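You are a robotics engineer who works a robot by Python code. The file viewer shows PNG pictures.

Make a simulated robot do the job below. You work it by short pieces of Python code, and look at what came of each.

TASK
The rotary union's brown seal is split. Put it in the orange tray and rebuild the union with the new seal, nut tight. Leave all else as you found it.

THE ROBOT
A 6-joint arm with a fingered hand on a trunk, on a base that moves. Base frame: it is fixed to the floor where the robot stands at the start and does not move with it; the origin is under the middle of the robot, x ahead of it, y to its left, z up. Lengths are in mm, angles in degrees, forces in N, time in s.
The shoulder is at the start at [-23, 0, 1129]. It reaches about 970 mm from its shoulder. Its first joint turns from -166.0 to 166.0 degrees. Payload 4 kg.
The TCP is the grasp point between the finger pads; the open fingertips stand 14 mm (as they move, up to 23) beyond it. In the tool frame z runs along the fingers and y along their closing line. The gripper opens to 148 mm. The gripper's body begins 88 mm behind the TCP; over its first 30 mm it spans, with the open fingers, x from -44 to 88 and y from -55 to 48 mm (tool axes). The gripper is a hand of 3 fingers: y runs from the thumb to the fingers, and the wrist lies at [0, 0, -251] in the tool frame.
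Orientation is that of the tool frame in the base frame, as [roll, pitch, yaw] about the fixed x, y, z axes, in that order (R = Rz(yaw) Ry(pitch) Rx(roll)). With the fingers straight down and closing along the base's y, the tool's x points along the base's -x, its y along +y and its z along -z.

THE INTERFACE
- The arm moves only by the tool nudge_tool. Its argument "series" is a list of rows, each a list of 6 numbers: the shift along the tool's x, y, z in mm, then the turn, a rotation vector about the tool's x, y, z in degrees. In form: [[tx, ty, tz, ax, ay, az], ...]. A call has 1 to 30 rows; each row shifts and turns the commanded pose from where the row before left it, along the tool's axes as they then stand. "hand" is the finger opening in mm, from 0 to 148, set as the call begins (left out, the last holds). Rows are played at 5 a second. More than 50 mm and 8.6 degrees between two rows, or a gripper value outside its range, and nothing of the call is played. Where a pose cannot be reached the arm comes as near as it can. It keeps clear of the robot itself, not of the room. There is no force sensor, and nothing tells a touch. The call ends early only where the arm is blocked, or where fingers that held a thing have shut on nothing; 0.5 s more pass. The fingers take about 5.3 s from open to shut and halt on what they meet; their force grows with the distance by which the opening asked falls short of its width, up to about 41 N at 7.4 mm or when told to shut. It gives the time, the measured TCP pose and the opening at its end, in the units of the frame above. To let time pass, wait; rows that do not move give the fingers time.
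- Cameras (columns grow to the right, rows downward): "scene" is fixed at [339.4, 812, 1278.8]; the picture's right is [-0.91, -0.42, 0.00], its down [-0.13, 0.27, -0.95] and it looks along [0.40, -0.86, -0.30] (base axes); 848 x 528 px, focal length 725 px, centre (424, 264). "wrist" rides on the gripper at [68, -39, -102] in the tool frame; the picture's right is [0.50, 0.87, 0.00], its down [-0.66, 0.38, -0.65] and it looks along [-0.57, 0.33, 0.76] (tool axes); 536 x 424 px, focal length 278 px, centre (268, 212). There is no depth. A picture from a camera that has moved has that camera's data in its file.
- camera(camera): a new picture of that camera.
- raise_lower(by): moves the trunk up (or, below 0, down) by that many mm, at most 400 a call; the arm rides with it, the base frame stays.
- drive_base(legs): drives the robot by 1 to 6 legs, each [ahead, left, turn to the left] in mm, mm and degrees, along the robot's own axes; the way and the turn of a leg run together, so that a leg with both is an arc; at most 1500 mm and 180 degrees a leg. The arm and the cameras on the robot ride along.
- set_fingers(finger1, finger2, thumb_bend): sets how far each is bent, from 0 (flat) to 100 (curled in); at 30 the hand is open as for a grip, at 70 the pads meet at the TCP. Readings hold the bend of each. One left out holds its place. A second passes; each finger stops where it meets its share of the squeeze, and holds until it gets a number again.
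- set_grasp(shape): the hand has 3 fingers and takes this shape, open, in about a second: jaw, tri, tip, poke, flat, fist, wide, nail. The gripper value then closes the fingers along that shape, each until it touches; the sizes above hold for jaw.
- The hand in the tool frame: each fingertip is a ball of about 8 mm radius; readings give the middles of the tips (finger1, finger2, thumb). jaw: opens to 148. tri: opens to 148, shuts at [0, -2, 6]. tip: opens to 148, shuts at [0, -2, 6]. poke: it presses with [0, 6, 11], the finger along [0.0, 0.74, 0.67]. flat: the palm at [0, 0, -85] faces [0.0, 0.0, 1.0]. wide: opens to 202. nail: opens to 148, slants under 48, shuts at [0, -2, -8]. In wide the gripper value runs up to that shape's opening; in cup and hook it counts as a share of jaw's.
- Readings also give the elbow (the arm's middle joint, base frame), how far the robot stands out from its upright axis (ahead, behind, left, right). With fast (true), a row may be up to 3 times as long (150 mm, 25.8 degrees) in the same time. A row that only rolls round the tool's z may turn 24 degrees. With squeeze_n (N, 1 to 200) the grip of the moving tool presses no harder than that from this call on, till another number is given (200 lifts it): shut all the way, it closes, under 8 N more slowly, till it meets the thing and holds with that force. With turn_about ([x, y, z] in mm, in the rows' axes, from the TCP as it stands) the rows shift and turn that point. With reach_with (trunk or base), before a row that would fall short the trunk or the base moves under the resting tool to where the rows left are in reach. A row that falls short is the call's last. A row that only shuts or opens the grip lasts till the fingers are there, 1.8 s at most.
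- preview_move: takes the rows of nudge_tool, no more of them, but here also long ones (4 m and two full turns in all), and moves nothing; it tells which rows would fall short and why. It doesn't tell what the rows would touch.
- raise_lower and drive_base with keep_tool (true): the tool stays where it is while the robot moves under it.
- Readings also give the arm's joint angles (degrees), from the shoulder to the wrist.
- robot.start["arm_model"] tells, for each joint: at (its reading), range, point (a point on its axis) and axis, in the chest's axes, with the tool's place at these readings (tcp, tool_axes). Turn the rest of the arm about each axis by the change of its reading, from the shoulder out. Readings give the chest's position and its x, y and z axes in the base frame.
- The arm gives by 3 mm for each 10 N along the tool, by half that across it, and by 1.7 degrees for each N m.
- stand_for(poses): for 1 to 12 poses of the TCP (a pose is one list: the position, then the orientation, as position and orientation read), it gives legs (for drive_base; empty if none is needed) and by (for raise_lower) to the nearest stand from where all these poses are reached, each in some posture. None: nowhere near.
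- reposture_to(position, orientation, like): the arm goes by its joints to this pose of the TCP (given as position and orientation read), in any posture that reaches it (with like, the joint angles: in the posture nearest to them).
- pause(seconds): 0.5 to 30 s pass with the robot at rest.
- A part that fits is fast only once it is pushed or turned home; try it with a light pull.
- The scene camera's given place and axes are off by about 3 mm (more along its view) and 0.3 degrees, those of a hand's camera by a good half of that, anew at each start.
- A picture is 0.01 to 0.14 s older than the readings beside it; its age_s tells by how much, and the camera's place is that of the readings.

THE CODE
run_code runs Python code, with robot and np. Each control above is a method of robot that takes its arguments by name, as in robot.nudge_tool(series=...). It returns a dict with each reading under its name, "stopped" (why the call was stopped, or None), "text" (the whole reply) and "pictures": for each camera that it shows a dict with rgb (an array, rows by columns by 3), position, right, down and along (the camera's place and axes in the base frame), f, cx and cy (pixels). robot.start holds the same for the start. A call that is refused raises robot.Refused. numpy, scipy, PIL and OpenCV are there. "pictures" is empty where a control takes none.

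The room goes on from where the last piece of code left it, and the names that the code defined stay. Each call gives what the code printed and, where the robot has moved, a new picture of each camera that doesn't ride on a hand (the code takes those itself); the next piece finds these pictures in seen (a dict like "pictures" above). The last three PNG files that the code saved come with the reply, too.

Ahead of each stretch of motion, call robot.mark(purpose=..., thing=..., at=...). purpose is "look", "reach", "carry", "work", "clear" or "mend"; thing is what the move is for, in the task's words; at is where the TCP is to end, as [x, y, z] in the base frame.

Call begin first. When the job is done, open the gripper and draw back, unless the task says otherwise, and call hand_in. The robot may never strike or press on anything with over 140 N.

Request:
begin()

```text
The code runs in /workdir/runs/start0.
clock: 0.0
position: [388.7, -108.3, 1147.1]
orientation: [180.0, 0.0, 180.0]
gripper_width: 148.1
shape: jaw
bend: [30.0, 30.0, 30.0]
fingertips: [[70.9, 40.5, 6.8], [-71.4, 41.5, 6.1], [-0.6, -82.3, 6.3]]
joint angles: [16.3, 1.3, 0.0, 103.8, 2.2, 67.8, -107.0]
elbow: [66.3, -14.6, 1493.6]
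trunk travel left (down, up): [-278.0, 39.0]
robot x, y, heading: [-2.7, 1.3, -0.2]
stands out: [472.0, 276.0, 352.0, 260.0]
chest position: [-53.5, -0.0, 1132.1]
chest axes: [[0.9917, 0.0, -0.1289], [0.0, 1.0, 0.0], [0.1289, 0.0, 0.9917]]
at 0 s; pictures: scene
```

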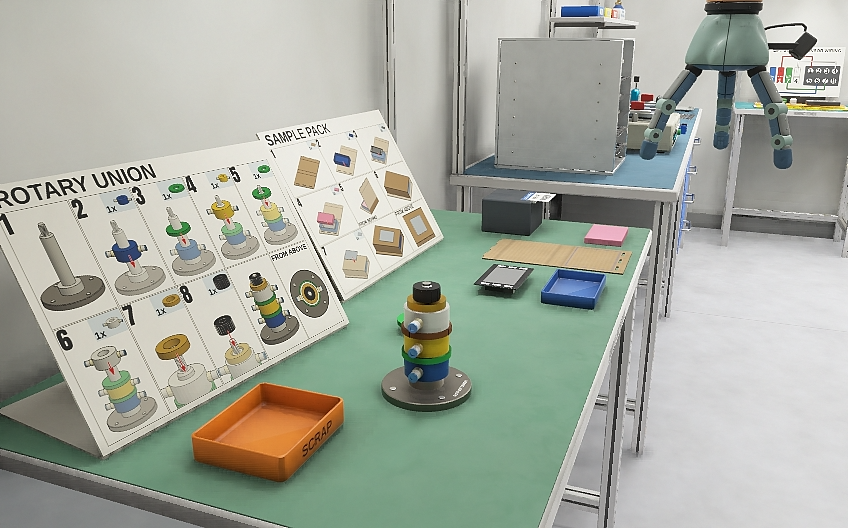

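```python
from PIL import Image
import numpy as np, json
print({k:v for k,v in robot.start.items() if k not in('pictures',)})
sc=robot.start['pictures']['scene']
print({k:v for k,v in sc.items() if k!='rgb'})
im=Image.fromarray(sc['rgb'])
im.crop((0,130,360,470)).resize((1440,1360),Image.LANCZOS).save('guide.png')
im.crop((360,260,500,420)).resize((1120,1280),Image.LANCZOS).save('union.png')
w=robot.camera(camera='wrist')
print(w['text'])
wp=w['pictures']['wrist']
Image.fromarray(wp['rgb']).resize((1072,848),Image.LANCZOS).save('w.png')
print({k:v for k,v in wp.items() if k!='rgb'})
```

```text
{'stopped': None, 'text': 'clock: 0.0\nposition: [388.7, -108.3, 1147.1]\norientation: [180.0, 0.0, 180.0]\ngripper_width: 148.1\nshape: jaw\nbend: [30.0, 30.0, 30.0]\nfingertips: [[70.9, 40.5, 6.8], [-71.4, 41.5, 6.1], [-0.6, -82.3, 6.3]]\njoint angles: [16.3, 1.3, 0.0, 103.8, 2.2, 67.8, -107.0]\nelbow: [66.3, -14.6, 1493.6]\ntrunk travel left (down, up): [-278.0, 39.0]\nrobot x, y, heading: [-2.7, 1.3, -0.2]\nstands out: [472.0, 276.0, 352.0, 260.0]\nchest position: [-53.5, -0.0, 1132.1]\nchest axes: [[0.9917, 0.0, -0.1289], [0.0, 1.0, 0.0], [0.1289, 0.0, 0.9917]]', 'clock': 0.0, 'position': [388.7, -108.3, 1147.1], 'orientation': [180.0, 0.0, 180.0], 'gripper_width': 148.1, 'shape': 'jaw', 'bend': [30.0, 30.0, 30.0], 'fingertips': [[70.9, 40.5, 6.8], [-71.4, 41.5, 6.1], [-0.6, -82.3, 6.3]], 'joint angles': [16.3, 1.3, 0.0, 103.8, 2.2, 67.8, -107.0], 'elbow': [66.3, -14.6, 1493.6], 'trunk travel left (down, up)': [-278.0, 39.0], 'robot x, y, heading': [-2.7, 1.3, -0.2], 'stands out': [472.0, 276.0, 352.0, 260.0], 'chest position': [-53.5, -0.0, 1132.1], 'chest axes': [[0.9917, 0.0, -0.1289], [0.0, 1.0, 0.0], [0.1289, 0.0, 0.9917]], 'arm_model': {'at': [16.29, 1.28, 0.0, 103.82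, 2.23, 67.82, -107.0], 'range': [[-164.0, 164.0], [-84.0, 118.0], [0.0, 0.0], [2.0, 147.0], [-164.0, 164.0], [-115.0, 115.0], [-172.0, 172.0]], 'point': [[30.0, 0.0, -167.5], [30.0, 0.0, 0.0], [32.4, -0.7, 112.3], [74.5, -13.0, 373.5], [186.5, -45.7, 381.4], [404.3, -109.3, 320.2], [413.3, -109.3, 250.8]], 'axis': [[0.0, 0.0, -1.0], [0.2804, 0.9599, 0.0], [0.0, 0.0, 0.0], [0.2804, 0.9599, 0.0], [0.9268, -0.2708, -0.2603], [0.2899, 0.9563, 0.0376], [0.1288, -0.0001, -0.9917]], 'slides': [False, False, False, False, False, False, False], 'tcp': [436.6, -109.4, 71.6], 'tool_axes': [[-0.9917, -0.0001, -0.1288], [-0.0001, 1.0, -0.0001], [0.1288, -0.0001, -0.9917]]}}
{'position': array([ 339.4,  812. , 1278.8]), 'right': array([-0.9063, -0.4226,  0.    ]), 'down': array([-0.1268,  0.272 , -0.9539]), 'along': array([ 0.4031, -0.8646, -0.3001]), 'f': 725.3, 'cx': 424.0, 'cy': 264.0, 'age_s': 0.101}
taken
{'position': array([ 320.5, -148.3, 1249.8]), 'right': array([-5.014e-01,  8.653e-01,  3.000e-04]), 'down': array([0.6545, 0.379 , 0.6542]), 'along': array([ 0.566 ,  0.3282, -0.7563]), 'f': 278.0, 'cx': 268.0, 'cy': 212.0, 'age_s': 0.12}
at 0 s; pictures: guide.png, union.png, w.png
```

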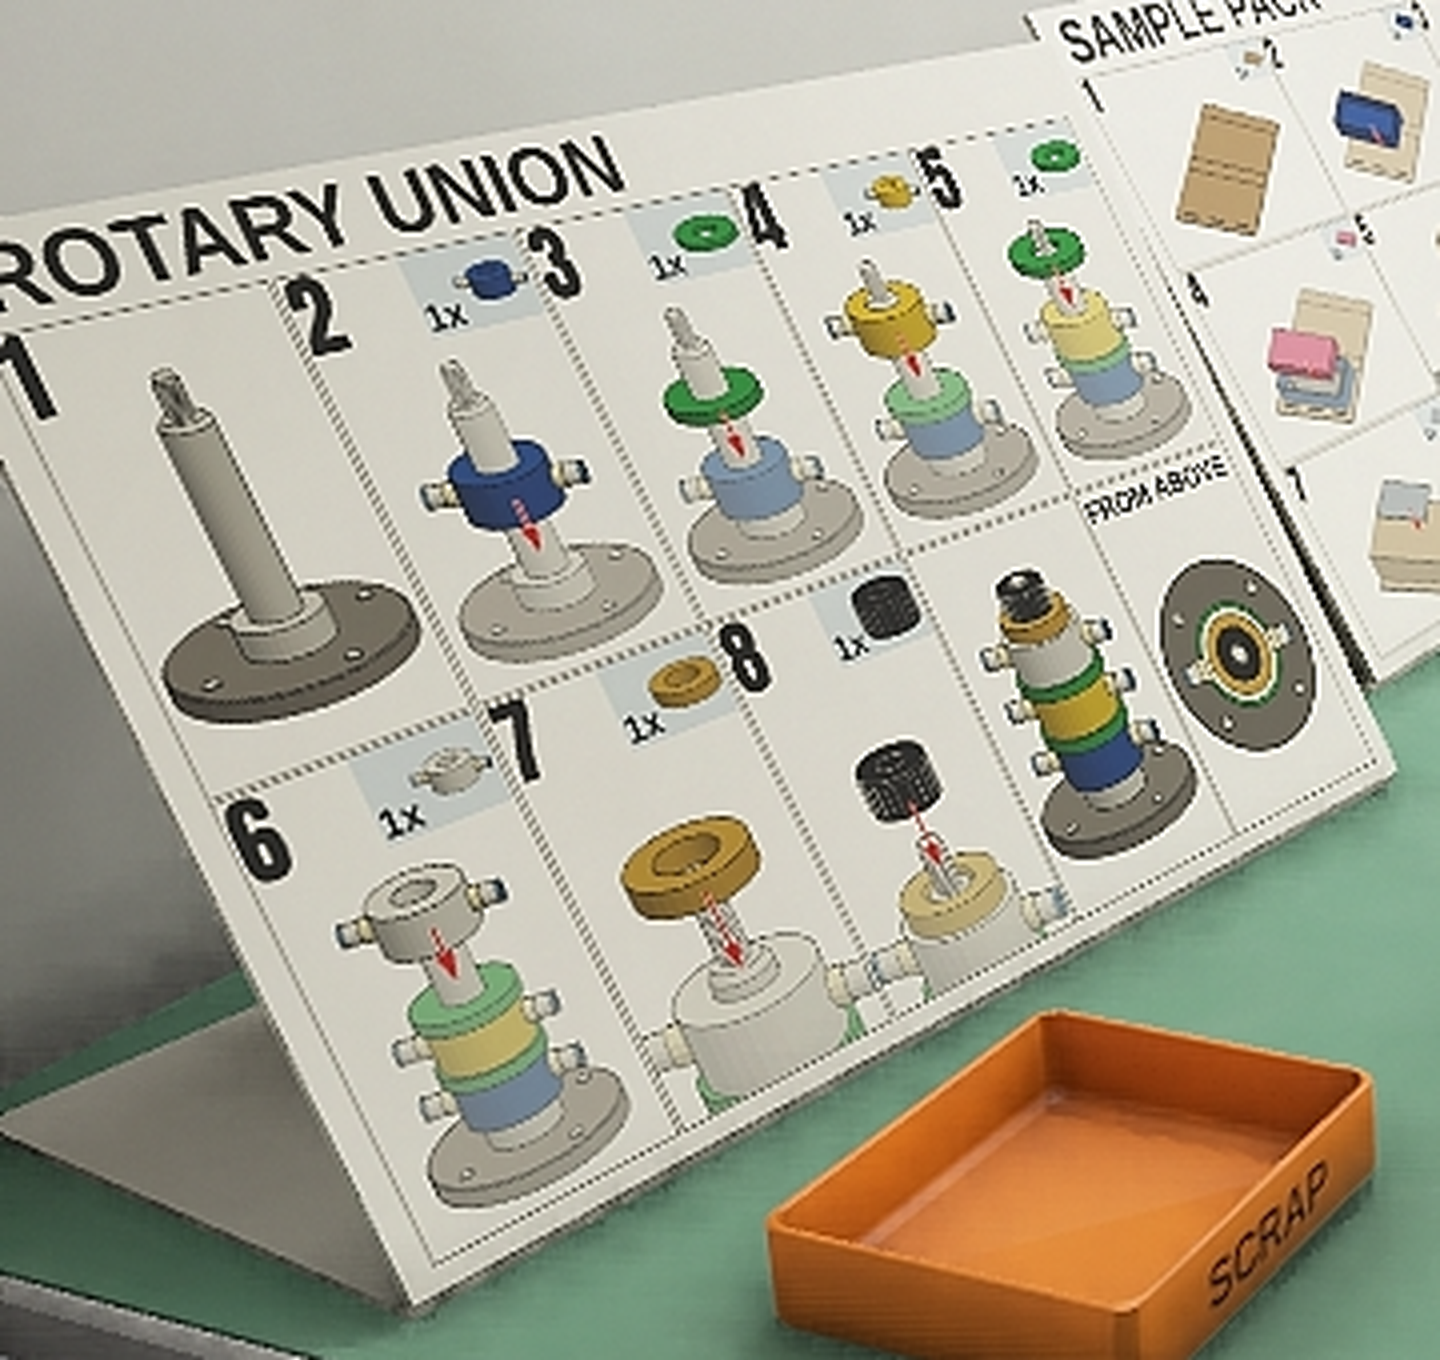

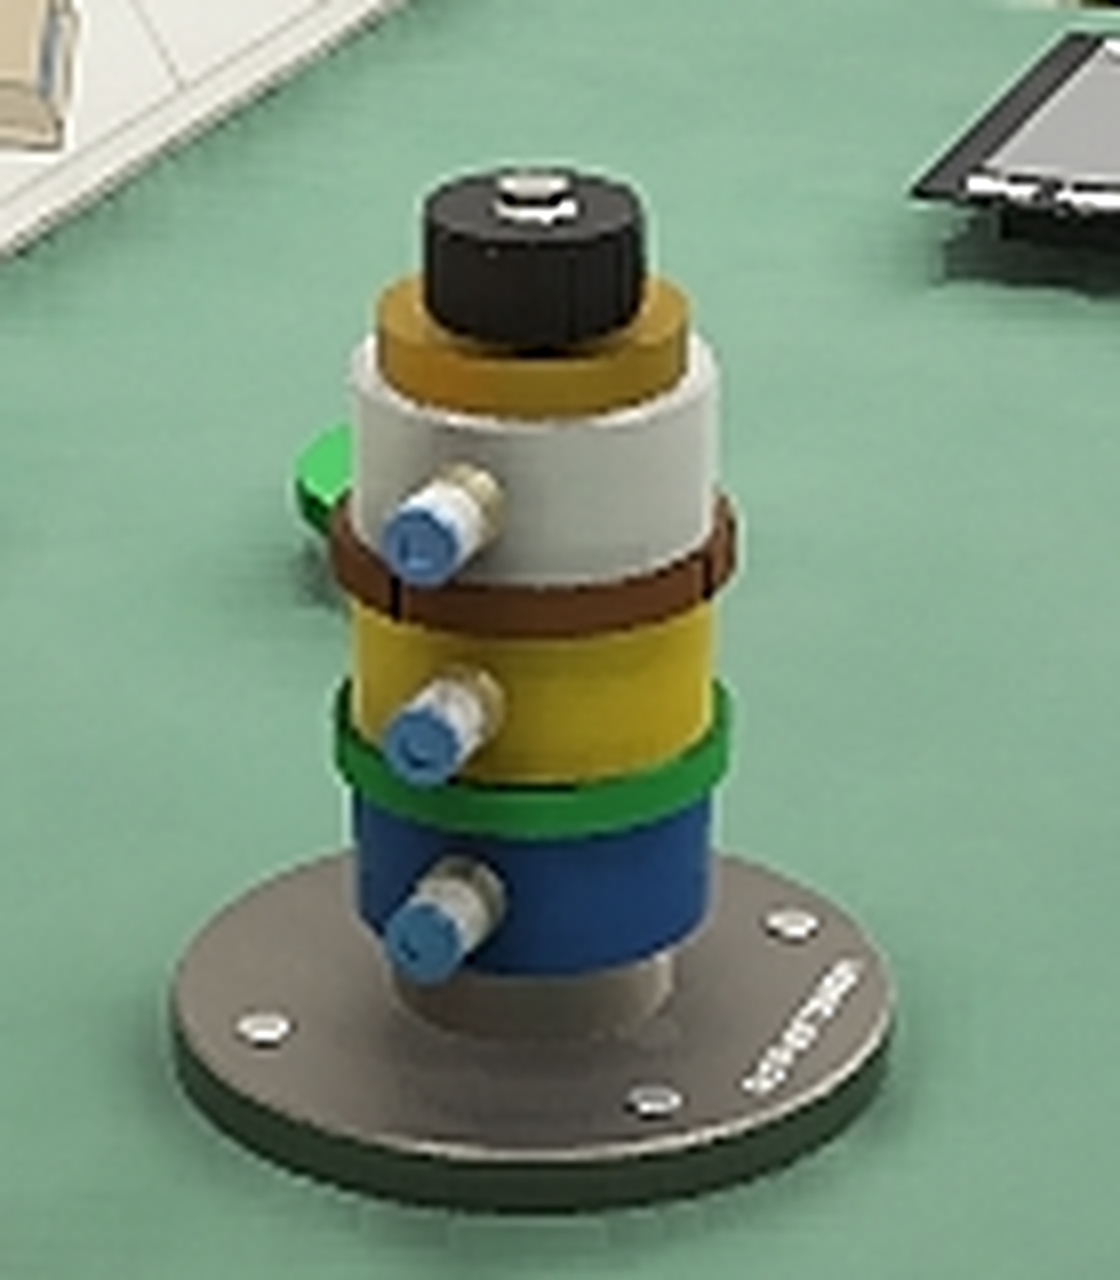

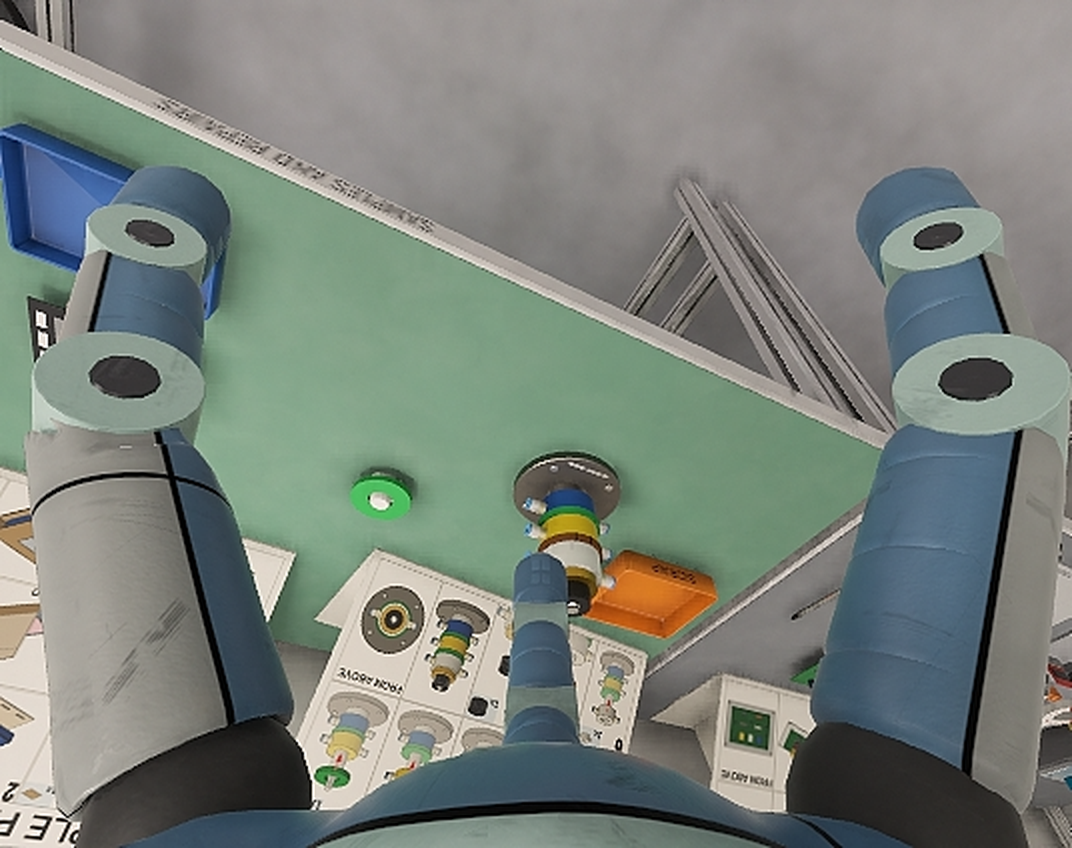

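```python
def ray(c,u,v):
    d=np.array(c['along'])+np.array(c['right'])*(u-c['cx'])/c['f']+np.array(c['down'])*(v-c['cy'])/c['f']
    return np.array(c['position'],float),d/np.linalg.norm(d)
def proj(c,P):
    P=np.array(P,float)-np.array(c['position'])
    z=P@np.array(c['along'])
    return np.stack([c['cx']+c['f']*(P@np.array(c['right']))/z,c['cy']+c['f']*(P@np.array(c['down']))/z],-1)
def onz(c,u,v,z):
    o,d=ray(c,u,v); return o+d*(z-o[2])/d[2]
def tri(*obs):
    A=np.zeros((3,3));b=np.zeros(3);rs=[]
    for c,u,v in obs:
        o,d=ray(c,u,v);M=np.eye(3)-np.outer(d,d);A+=M;b+=M@o;rs.append((o,M))
    P=np.linalg.solve(A,b)
    return P,[float(np.linalg.norm(M@(P-o))) for o,M in rs]
def crop(c,box,s,name):
    im=Image.fromarray(c['rgb']).crop(box); im=im.resize((im.width*s,im.height*s),Image.BICUBIC); im.save(name); return im
crop(wp,(160,210,370,340),6,'w2.png')
crop(sc,(0,130,360,470),3,'guide.png') if False else None
# nut top
print(tri((sc,360+533/8,260+187/8),(wp,576/2,606/2)))
print(tri((sc,360+533/8,260+1010/8),(wp,567/2,490/2)))
```

```text
(array([ 669.4457226 ,   90.83933271, 1001.53178982]), [4.804206726157602, 4.804206726157501])
(array([670.18375182,  89.00047651, 870.01931651]), [3.777288188037914, 3.7772881880380753])
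at 0 s; pictures: w2.png
```

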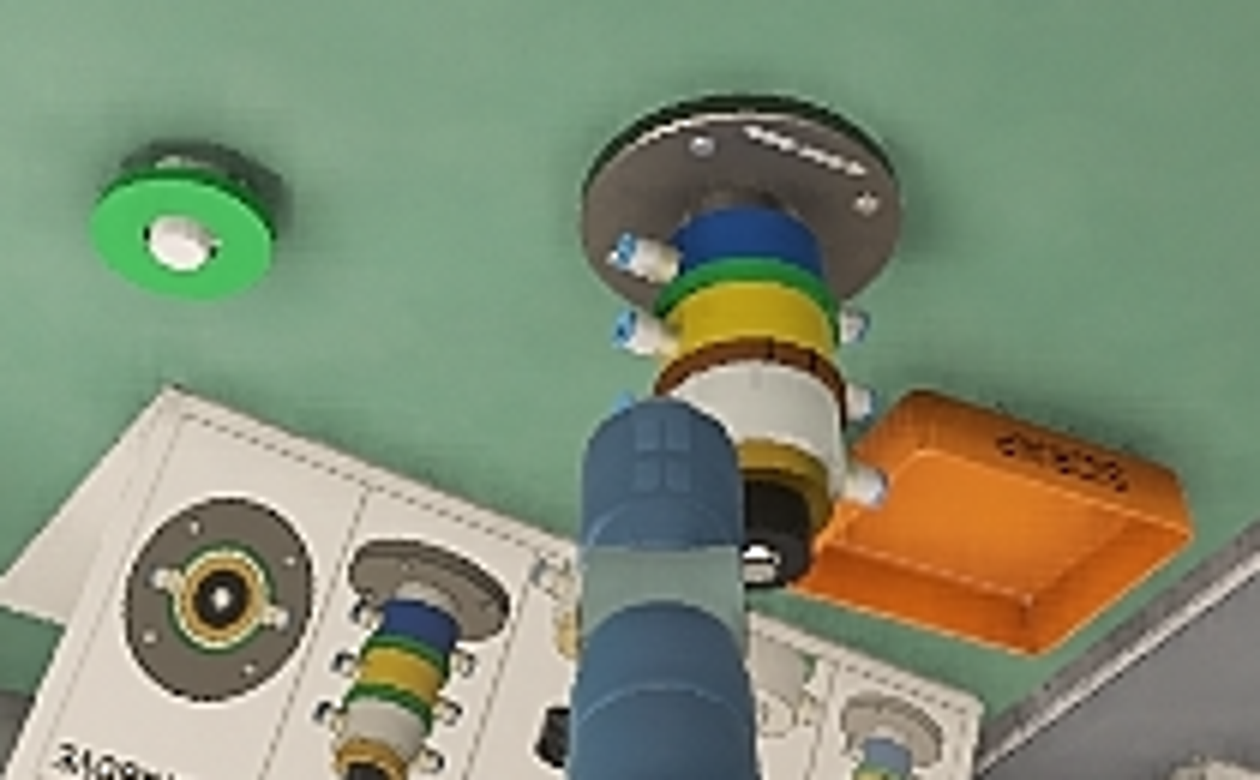

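```python
np.set_printoptions(precision=1,suppress=True)
W=lambda u,v:(wp,160+u/6-.5,210+v/6-.5)
G=lambda u,v:(sc,u/4-.5,130+v/4-.5)
print('tray rim front right',tri(W(925,447),G(1370,1072)))
print('tray rim front left',tri(W(1192,530),G(1128,1314)))
print('tray rim back left',tri(W(1035,656),G(770,1222)))
print('guide bottom right',tri(W(170,385),G(1395,778)))
for z in (855,860,865):
    print(z,'edge',onz(sc,541,527,z),onz(sc,650,230,z),onz(wp,0,23,z),onz(wp,440,225,z))
    print(' guide',onz(sc,103,457,z),onz(sc,348,325,z),'tray bottom',onz(sc,193,461,z),onz(sc,283,483,z),onz(sc,343,428,z))
    print(' blue tray',onz(sc,541,302,z),onz(sc,594,310,z),onz(sc,605,290,z))
for z in (875,880,885,890): print('seal',z,onz(wp,160+182/6,210+240/6,z), proj(sc,onz(wp,160+182/6,210+240/6,z)))
crop(sc,(620,0,848,190),5,'hand.png')
```

```text
tray rim front right (array([722.2, 198.6, 894.9]), [4.478270612009467, 4.478270612009242])
tray rim front left (array([715.3, 322.3, 892.8]), [3.236443248764315, 3.2364432487640302])
tray rim back left (array([819.7, 328.4, 894.6]), [3.0641861792584932, 3.064186179258398])
guide bottom right (array([861.2, -46. , 868.2]), [3.7465199741885393, 3.7465199741885216])
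855 edge [477.8 264.8 855. ] [ 549.6 -862.4  855. ] [ 519.1 -399.3  855. ] [476.3 331.3 855. ]
 guide [928.9 349.  855. ] [882.5 -76.6 855. ] tray bottom [837.6 314.7 855. ] [729.2 307.4 855. ] [730.2 190.9 855. ]
 blue tray [ 642.4 -300.   855. ] [ 554.  -300.3  855. ] [ 557.9 -405.4  855. ]
860 edge [476.1 271.2 860. ] [ 547.1 -842.7  860. ] [ 516.6 -396.1  860. ] [474.4 325.2 860. ]
 guide [921.9 354.4 860. ] [876.1 -66.1 860. ] tray bottom [831.7 320.6 860. ] [724.6 313.3 860. ] [725.6 198.2 860. ]
 blue tray [ 638.8 -286.8  860. ] [ 551.5 -287.2  860. ] [ 555.4 -391.1  860. ]
865 edge [474.5 277.7 865. ] [ 544.6 -822.9  865. ] [ 514.1 -392.9  865. ] [472.4 319.1 865. ]
 guide [915.  359.9 865. ] [869.7 -55.6 865. ] tray bottom [825.8 326.5 865. ] [720.  319.3 865. ] [721.  205.6 865. ]
 blue tray [ 635.2 -273.7  865. ] [ 549. -274.  865.] [ 552.8 -376.7  865. ]
seal 875 [767.6 -70.6 875. ] [413.7 326.3]
seal 880 [761.6 -71.6 880. ] [417.7 323.6]
seal 885 [755.6 -72.7 885. ] [421.7 320.8]
seal 890 [749.7 -73.7 890. ] [425.7 317.9]
at 0 s; pictures: hand.png
```

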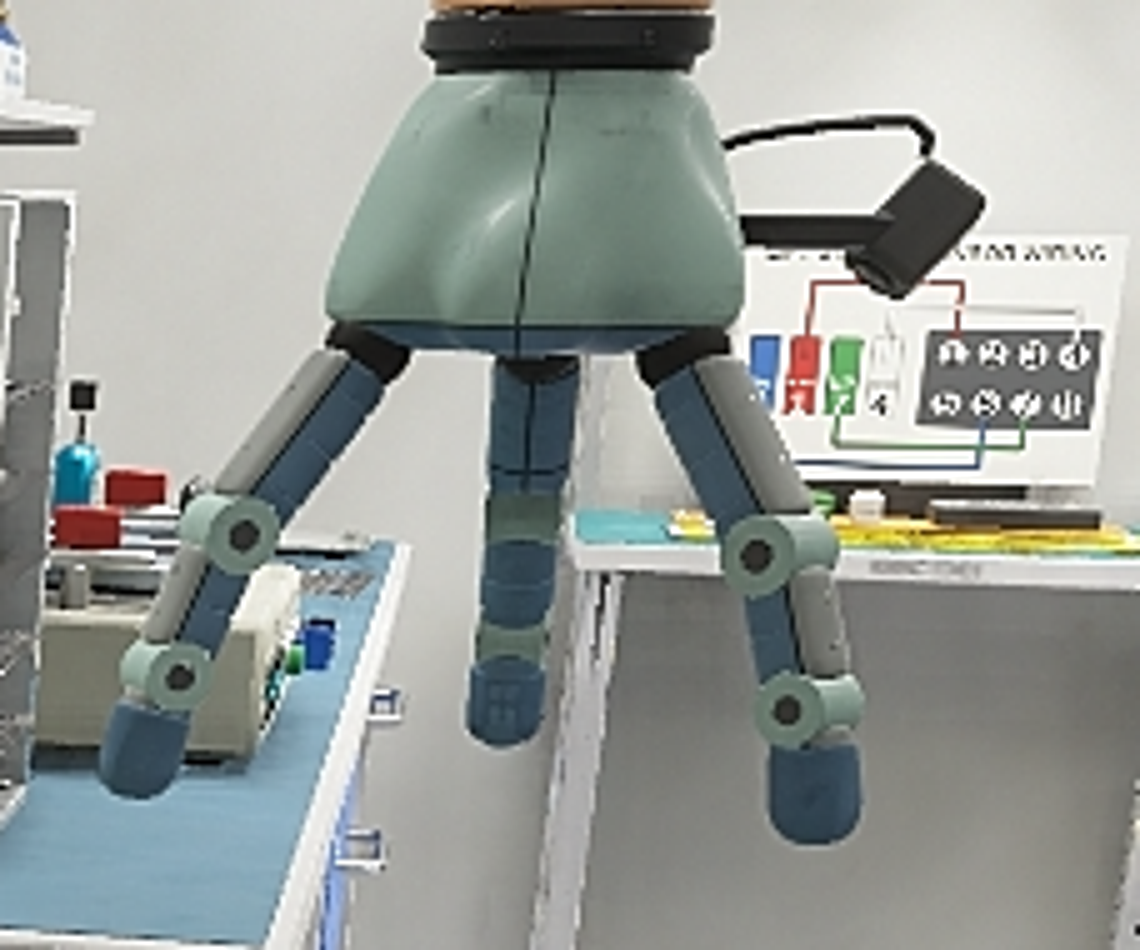

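```python
poses=[[670,90,1060,180,0,180],[670,90,960,180,0,180],[757,-73,890,180,0,180],[757,-73,1040,180,0,180],[770,262,890,180,0,180],[770,262,1000,180,0,180],[590,0,880,180,0,180]]
r=robot.stand_for(poses=poses); print(r)
r=robot.stand_for(poses=poses[:2]); print(r)
r=robot.preview_move(series=[[-281,198,90,0,0,0]]); print(r['text'])
```

```text
{'stopped': None, 'text': 'legs: [[300.0, 0.0, 0.0]]\nby: 0.0', 'legs': [[300.0, 0.0, 0.0]], 'by': 0.0, 'pictures': {}}
{'stopped': None, 'text': 'legs: [[150.0, 0.0, 0.0]]\nby: 0.0', 'legs': [[150.0, 0.0, 0.0]], 'by': 0.0, 'pictures': {}}
every row is in reach
fingertips at the last pose, as now bent (base frame): [[599.0, 130.0, 1051.0], [741.0, 130.0, 1051.0], [670.0, 7.0, 1051.0]]
at 0 s; pictures: scene
```

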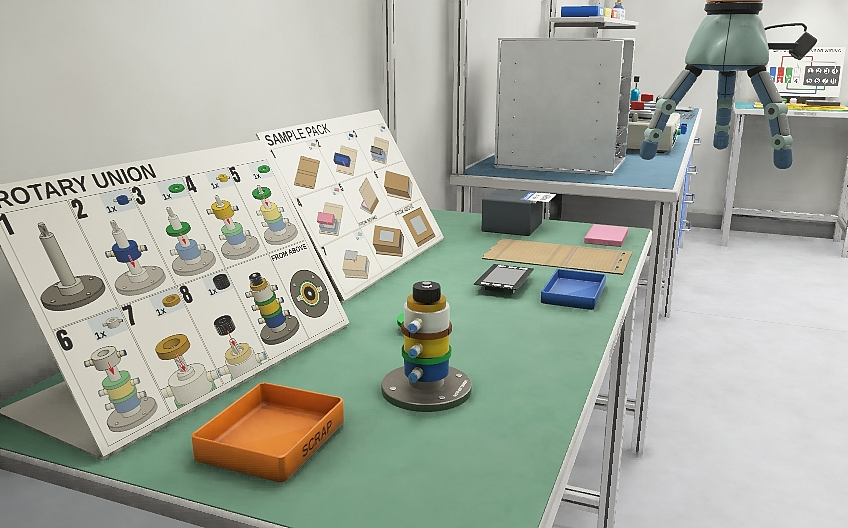

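```python
from scipy.spatial.transform import Rotation as Rot
LOG=[];PICS=[]
def show(r):
    global last
    last=r;LOG.append({k:v for k,v in r.items() if k not in('pictures','text')})
    print({k:r[k] for k in ('stopped','clock','position','orientation','gripper_width','bend','fingertips','joint angles') if k in r})
def wpic(name=None,s=2):
    p=robot.camera(camera='wrist')['pictures']['wrist']
    p['tcp']=np.array(last['position']);p['ori']=np.array(last['orientation']);PICS.append(p)
    if name: Image.fromarray(p['rgb']).resize((536*s,424*s),Image.BICUBIC).save(name)
    return p
last=robot.start
wp['tcp']=np.array(last['position']);wp['ori']=np.array(last['orientation']);PICS.append(wp)
def avg(cam,n=8):
    ps=[robot.camera(camera=cam)['pictures'][cam] for i in range(n)]
    p=dict(ps[-1]);p['rgbf']=np.mean([q['rgb'].astype(float) for q in ps],0);p['rgb']=p['rgbf'].round().astype(np.uint8);return p
sc0=avg('scene');w0=avg('wrist')
robot.mark(purpose='reach',thing='nut of the rotary union',at=[569,-108,1147])
r=robot.drive_base(legs=[[180,0,0]]);show(r);print(r['text'])
w1=wpic('w.png')
```

```text
{'stopped': None, 'clock': 2.0, 'position': [565.4, -109.8, 1148.1], 'orientation': [180.0, 0.0, 180.0], 'gripper_width': 148.1, 'bend': [30.0, 30.0, 30.0], 'fingertips': [[70.9, 40.5, 6.8], [-71.4, 41.5, 6.1], [-0.6, -82.3, 6.3]], 'joint angles': [16.3, 1.3, 0.0, 103.8, 2.2, 67.8, -107.0]}
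clock: 2.0
position: [565.4, -109.8, 1148.1]
orientation: [180.0, 0.0, 180.0]
gripper_width: 148.1
shape: jaw
bend: [30.0, 30.0, 30.0]
fingertips: [[70.9, 40.5, 6.8], [-71.4, 41.5, 6.1], [-0.6, -82.3, 6.3]]
joint angles: [16.3, 1.3, 0.0, 103.8, 2.2, 67.8, -107.0]
elbow: [249.1, -10.2, 1493.0]
trunk travel left (down, up): [-278.0, 39.0]
robot x, y, heading: [178.5, 0.0, -0.1]
stands out: [471.0, 276.0, 352.0, 260.0]
chest position: [123.6, 0.5, 1133.5]
chest axes: [[0.9917, 0.0, -0.1286], [0.0, 1.0, 0.0], [0.1286, 0.0, 0.9917]]
at 2 s; pictures: scene, w.png
```

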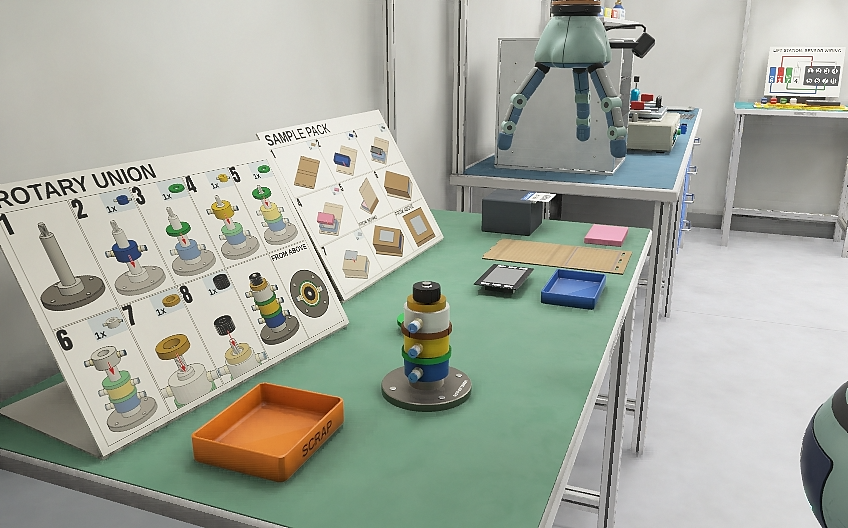

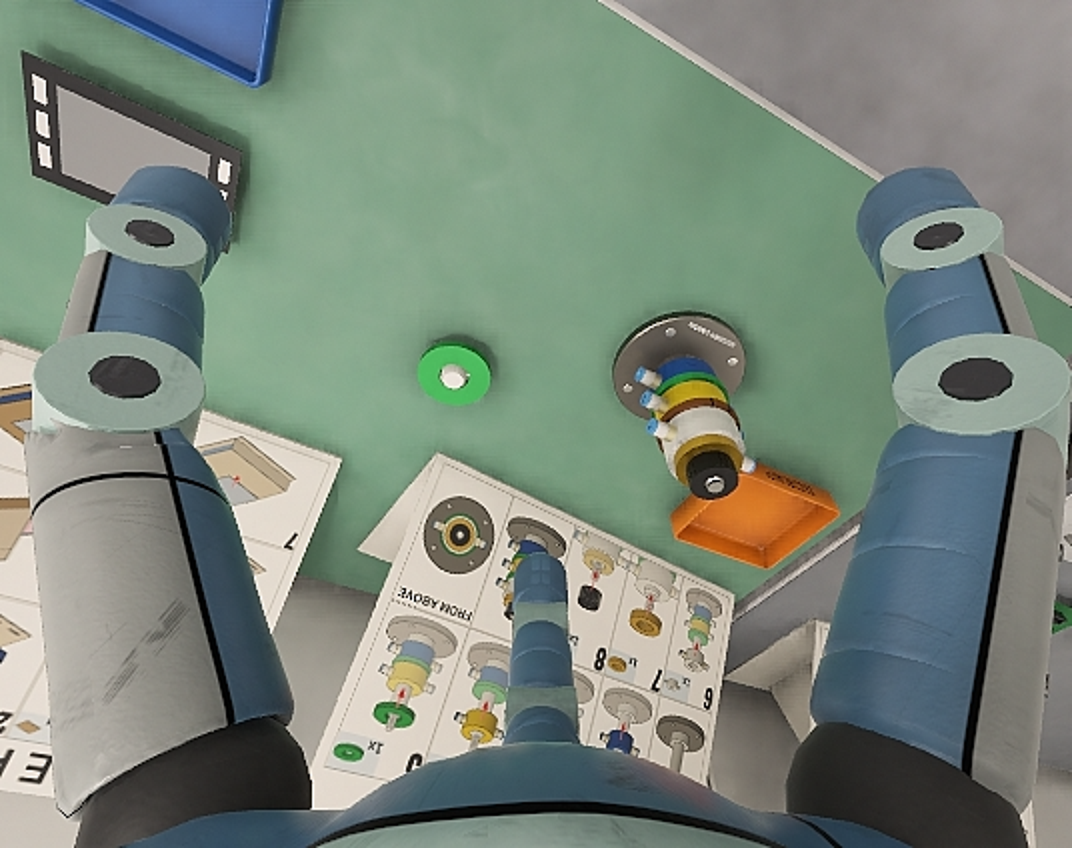

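```python
w1a=avg('wrist');sc1=avg('scene')
print({k:v for k,v in w1a.items() if k[:3]!='rgb'})
crop(w1a,(295,145,395,260),10,'a.png')
A=crop(w1a,(200,160,255,210),12,'b.png');B=crop(w0,(163,222,218,272),12,'b.png')
C=Image.new('RGB',(A.width*2,A.height));C.paste(A,(0,0));C.paste(B,(A.width,0));C.save('b.png')
```

```text
{'position': array([ 497.7, -148.9, 1249.9]), 'right': array([-0.5,  0.9, -0. ]), 'down': array([0.7, 0.4, 0.7]), 'along': array([ 0.6,  0.3, -0.8]), 'f': 278.0, 'cx': 268.0, 'cy': 212.0, 'age_s': 0.119}
at 2 s; pictures: a.png, b.png
```

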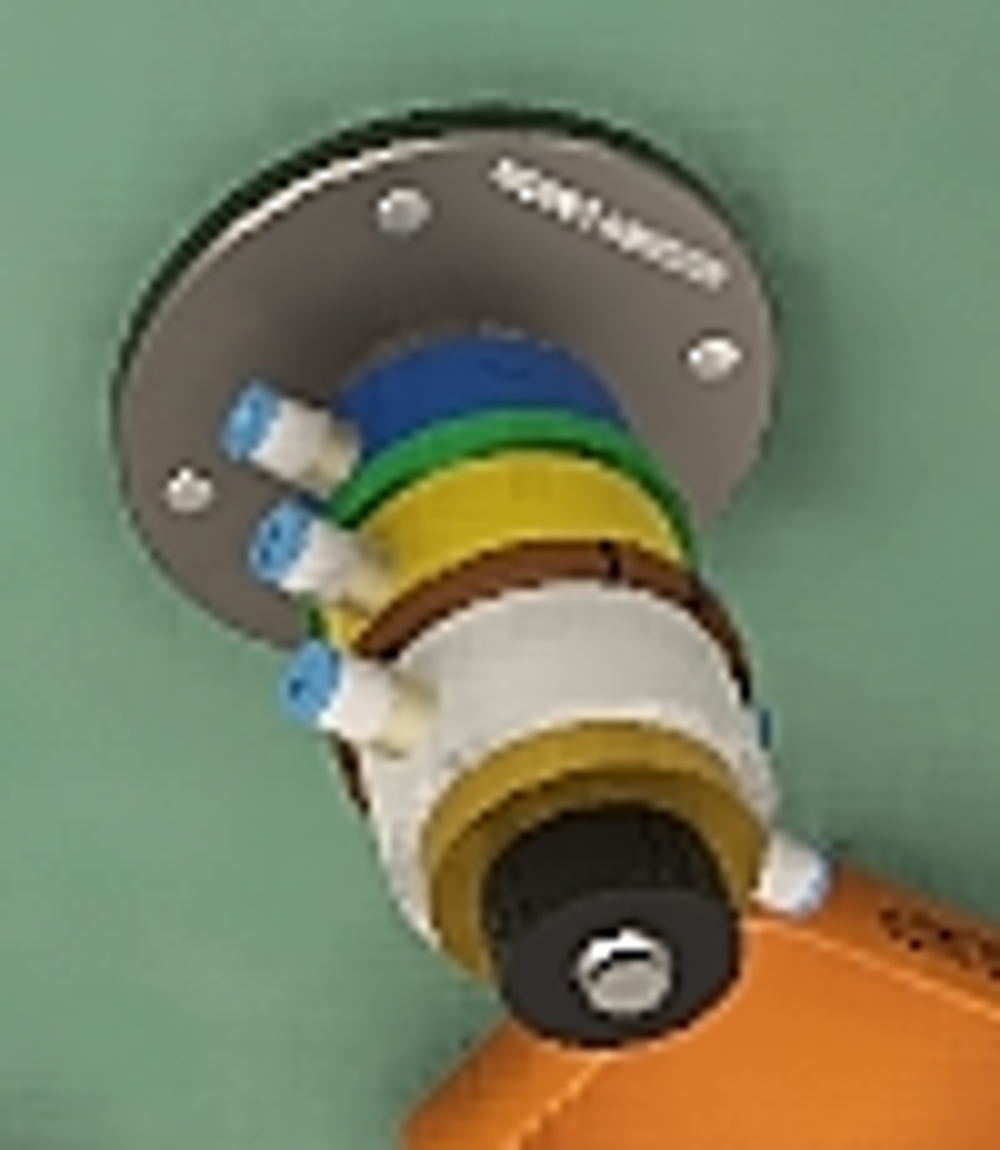

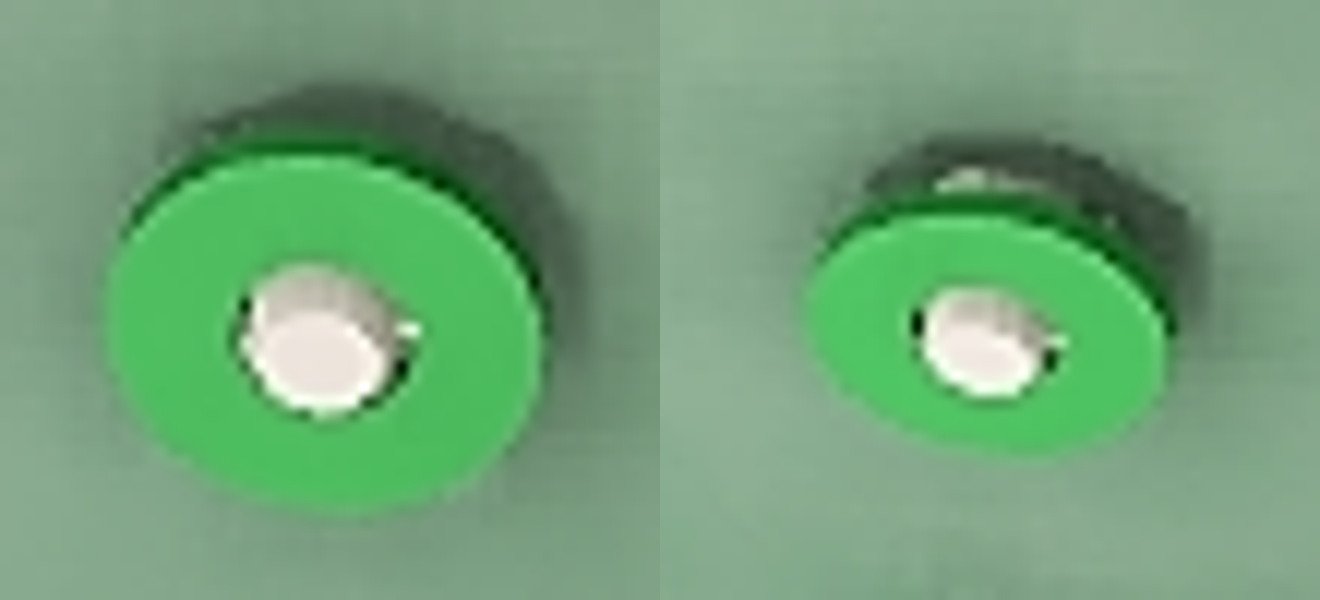

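```python
np.set_printoptions(precision=2,suppress=True)
A1=lambda u,v:(w1a,295+u/10,145+v/10)
W=lambda u,v:(wp,160+u/6,210+v/6)
S=lambda u,v:(sc,360+u/8,260+v/8)
print('stud',tri(A1(628,983),W(762,570)),tri(A1(628,983),S(533,187)))
print('screw FR',tri(A1(403,210),W(702,146)),tri(A1(403,210),S(792,923)))
print('screw FL',tri(A1(714,358),W(866,203)),tri(A1(714,358),S(654,1101)))
print('peg',tri((w1a,200+318/12,160+360/12),(wp,163+(985-660)/12,222+355/12)))
print('seal',tri((w1a,200+325/12,160+336/12),(wp,163+(987-660)/12,222+336/12)))
print('fit right blue',tri(A1(245,422),W(622,254)),'yel',tri(A1(275,542),W(624,330)))
print('fit left top',tri(W(880,488),S(418,548)))
```

```text
stud (array([676.29,  94.66, 994.43]), [0.9661079179617934, 0.9661079179619477]) (array([ 672.46,   86.89, 1002.73]), [2.0026782638974012, 2.0026782638973284])
screw FR (array([644.85,  59.26, 870.51]), [0.7283167171828733, 0.7283167171829159]) (array([643.33,  55.08, 877.49]), [1.2407689150299028, 1.240768915029881])
screw FL (array([641.81, 122.02, 869.1 ]), [0.40934021235035034, 0.40934021235015694]) (array([639.89, 116.35, 877.08]), [1.126622605416057, 1.1266226054161106])
peg (array([767.59, -71.19, 878.83]), [0.9786489562892735, 0.978648956289331])
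seal (array([764.07, -72.1 , 877.85]), [0.741926308707159, 0.7419263087071294])
fit right blue (array([677.03,  48.06, 896.81]), [0.8329226740295117, 0.8329226740294441]) yel (array([677.55,  49.18, 926.14]), [1.1548924006208823, 1.1548924006207522])
fit left top (array([668.4 , 133.66, 963.38]), [2.827937275588044, 2.827937275588362])
at 2 s; pictures: none, as the robot has not moved
```

```python
R0=Rot.from_euler('xyz',[180,0,180],degrees=True).as_matrix()
def Rpsi(psi): return R0@Rot.from_euler('z',psi,degrees=True).as_matrix()
cmd={'p':np.array([565.6,-109.7,1147.6]),'psi':0.0}
HIST=[]
def play(pts,hand=None,**kw):
    """pts: absolute (x,y,z,psi) per row"""
    rows=[];p=cmd['p'].copy();psi=cmd['psi']
    for q in pts:
        d=Rpsi(psi).T@(np.array(q[:3])-p)
        rows.append([float(d[0]),float(d[1]),float(d[2]),0.0,0.0,float(q[3]-psi)]);p=np.array(q[:3],float);psi=float(q[3])
    if hand is not None: kw['hand']=hand
    r=robot.nudge_tool(series=rows,**kw)
    cmd['p']=p;cmd['psi']=psi
    show(r)
    Rm=Rot.from_euler('xyz',r['orientation'],degrees=True).as_matrix()
    e=Rot.from_matrix(Rm@Rpsi(psi).T).as_rotvec(degrees=True)
    HIST.append((p.copy(),psi,np.array(r['position']),e))
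    print(' cmd',p,psi,' meas-cmd',np.array(r['position'])-p,'rot err',e,'chest',r['chest position'])
    if r['stopped']: print(r['text'])
    return r
def ease(n):
    t=np.arange(1,n+1)/n
    return 0.5*t+0.5*(3*t**2-2*t**3)
def line(p,psi=None,n=None,step=35,rstep=15):
    a=np.r_[cmd['p'],cmd['psi']];b=np.r_[p,cmd['psi'] if psi is None else psi]
    if n is None: n=int(max(1,np.ceil(np.linalg.norm(b[:3]-a[:3])/step),np.ceil(abs(b[3]-a[3])/rstep)))
    return [a+(b-a)*s for s in ease(n)]
robot.mark(purpose='reach',thing='nut of the rotary union',at=[674,90,1004])
try:
    r=play(line([674,90,1080],120,n=8),hand=64)
except robot.Refused as e:
    print('refused',e)
def wavg(name=None,s=2):
    p=avg('wrist',4);p['tcp']=np.array(last['position']);p['ori']=np.array(last['orientation']);p['cmd']=(cmd['p'].copy(),cmd['psi']);p['tips']=np.array(last['fingertips']);PICS.append(p)
    if name: Image.fromarray(p['rgb']).resize((536*s,424*s),Image.BICUBIC).save(name)
    return p
w2=wavg('w.png')
```

```text
refused row 1 steps farther than a row can; nothing moved
at 2 s; pictures: scene, w.png
```

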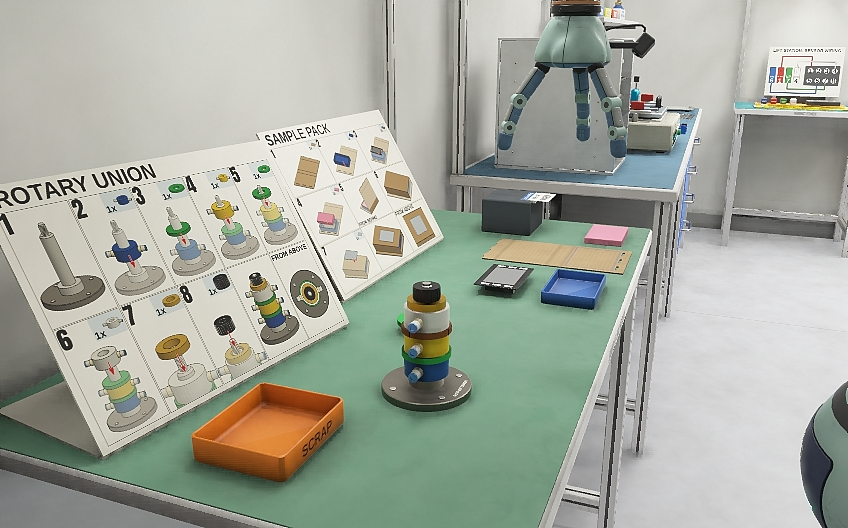

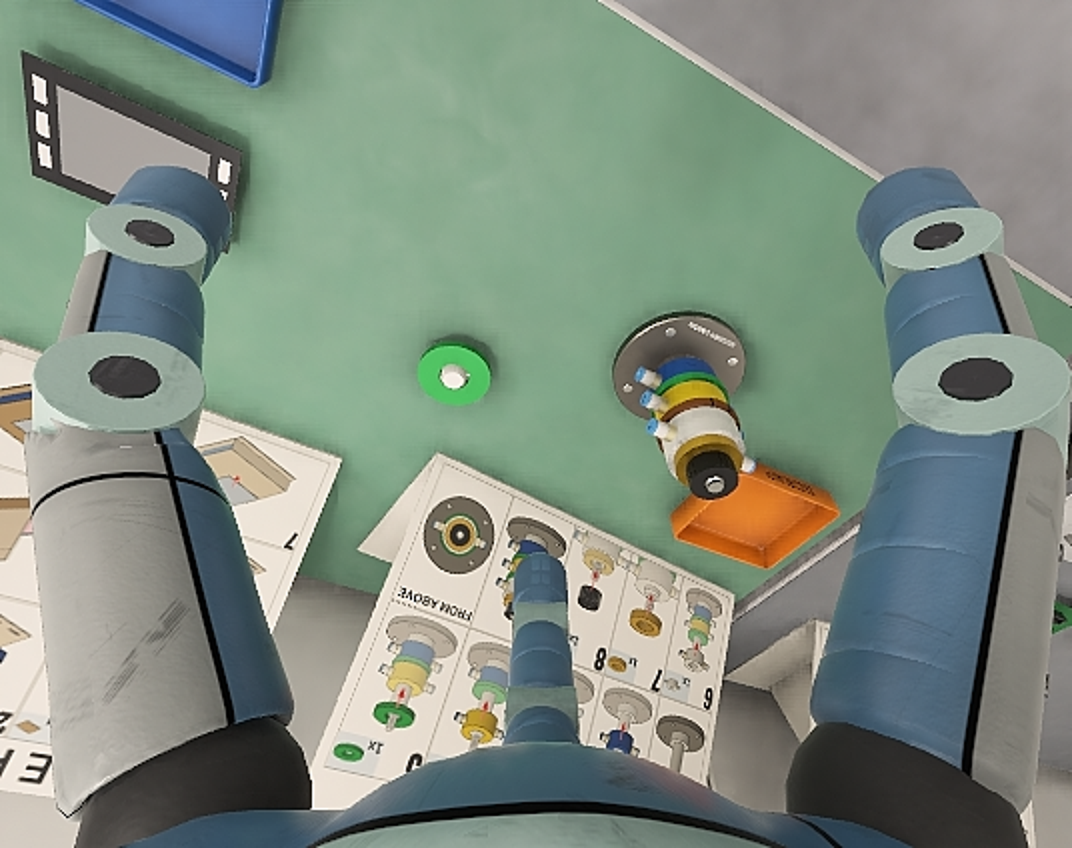

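```python
def line(p,psi=None,n=None,step=35):
    a=np.r_[cmd['p'],cmd['psi']];b=np.r_[p,cmd['psi'] if psi is None else psi]
    m=int(max(1,np.ceil(np.linalg.norm(b[:3]-a[:3])/step),np.ceil(abs(b[3]-a[3])/8.5)))
    n=m if n is None else max(n,m)
    return [np.r_[a[:3]+(b[:3]-a[:3])*s,a[3]+(b[3]-a[3])*(i+1)/n] for i,s in enumerate(ease(n))]
PICS.pop()
robot.mark(purpose='reach',thing='nut of the rotary union',at=[674,90,1004])
r=play(line([674,90,1075],127),hand=64)
w2=wavg('w.png')
```

```text
{'stopped': None, 'clock': 5.5, 'position': [672.6, 90.4, 1074.5], 'orientation': [180.0, 0.3, 52.9], 'gripper_width': 64.1, 'bend': [53.0, 53.0, 53.0], 'fingertips': [[35.5, 20.1, 6.0], [-34.2, 20.0, 5.6], [0.4, -39.9, 5.9]], 'joint angles': [-10.5, 19.4, 0.0, 89.8, -1.7, 63.7, 48.3]}
 cmd [ 674.   90. 1075.] 127.0  meas-cmd [-1.4  0.4 -0.5] rot err [-0.24  0.18 -0.1 ] chest [124.4, 0.6, 1133.3]
at 5 s; pictures: scene, w.png
```

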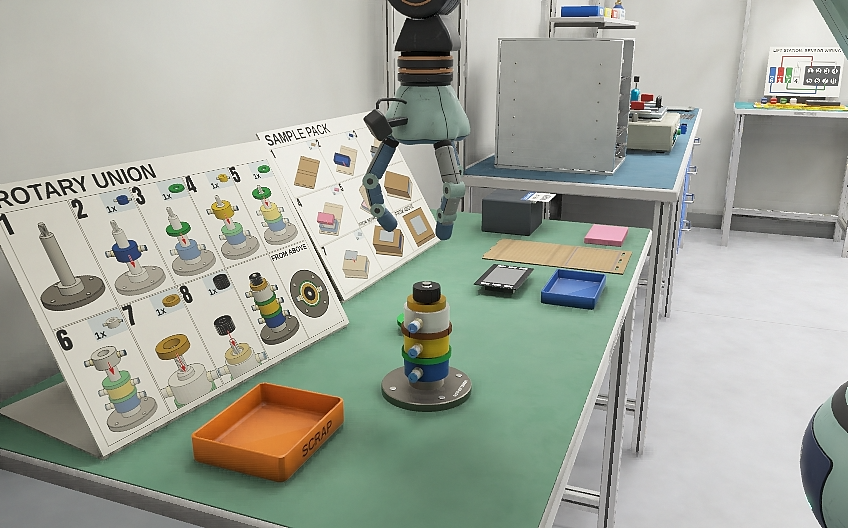

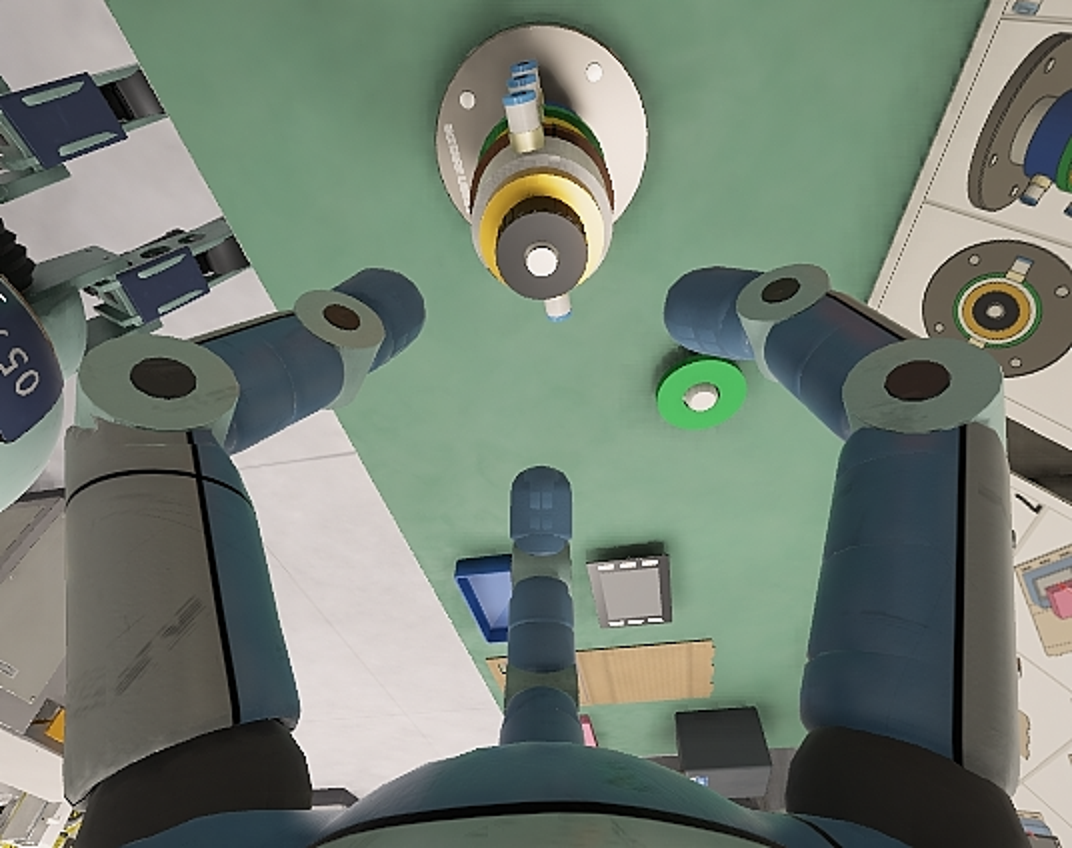

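```python
crop(w2,(210,5,335,170),8,'a.png')
print('stud',tri(A1(628,983),(w2,541/2,262/2)),tri(A1(628,983),(w2,541/2,262/2),W(762,570)))
print('peg',tri((w1a,200+318/12,160+360/12),(w2,702/2,399/2)))
print('screw FL',tri(A1(714,358),(w2,467/2,100/2)))
for p in PICS:
    Rm=Rot.from_euler('xyz',p['ori'],degrees=True).as_matrix()
    print(Rm.T@(p['position']-p['tcp']),np.round(Rm.T@p['along'],4).tolist(),np.round(Rm.T@p['right'],4).tolist())
```

```text
stud (array([ 672.96,   87.03, 1000.61]), [1.4504379126801585, 1.4504379126800984]) (array([ 672.11,   88.58, 1000.12]), [0.4753237172350344, 3.1447404023830914, 3.3032880544620475])
peg (array([762.58, -74.03, 886.8 ]), [0.7886082696520891, 0.7886082696521223])
screw FL (array([640.84, 115.34, 876.24]), [2.1250553796458, 2.1250553796456173])
[  68.2  -40.  -102.7] [-0.566, 0.3282, 0.7563] [0.5014, 0.8653, -0.0003]
[  67.7  -39.1 -101.8] [-0.5652, 0.3265, 0.7575] [0.501, 0.8654, 0.0009]
[  66.83  -37.91 -102.35] [-0.5654, 0.3267, 0.7574] [0.5, 0.8661, -0.0002]
at 5 s; pictures: a.png
```

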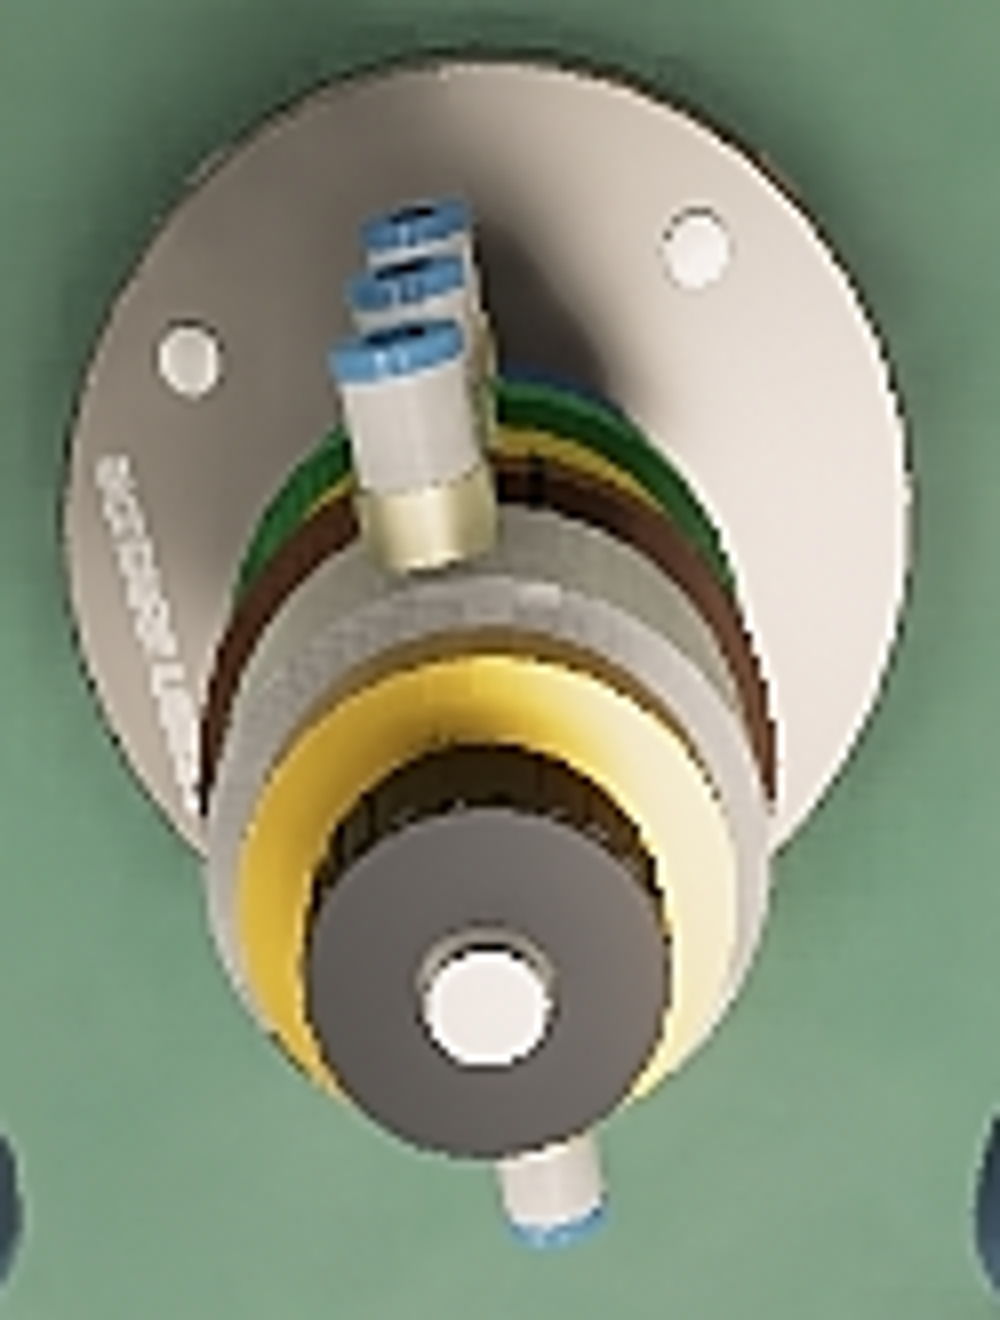

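```python
robot.mark(purpose='reach',thing='nut of the rotary union',at=[673,88,997])
r=play(line([673,87.5,1022],245),hand=52)
w3=wavg('w.png')
crop(w3,(190,0,350,215),6,'a.png')
s3=avg('scene',4);crop(s3,(360,220,500,420),6,'s.png')
```

```text
{'stopped': None, 'clock': 8.7, 'position': [673.3, 88.6, 1020.7], 'orientation': [-179.9, 0.2, -65.1], 'gripper_width': 51.7, 'bend': [56.0, 56.0, 56.0], 'fingertips': [[30.5, 16.8, 6.2], [-28.5, 16.7, 6.8], [0.6, -34.0, 5.9]], 'joint angles': [-9.9, 22.7, 0.0, 94.2, -1.2, 55.7, 165.8]}
 cmd [ 673.    87.5 1022. ] 245.0  meas-cmd [ 0.3  1.1 -1.3] rot err [ 0.22 -0.01 -0.1 ] chest [124.4, 0.6, 1133.2]
at 9 s; pictures: scene, w.png, a.png, s.png
```

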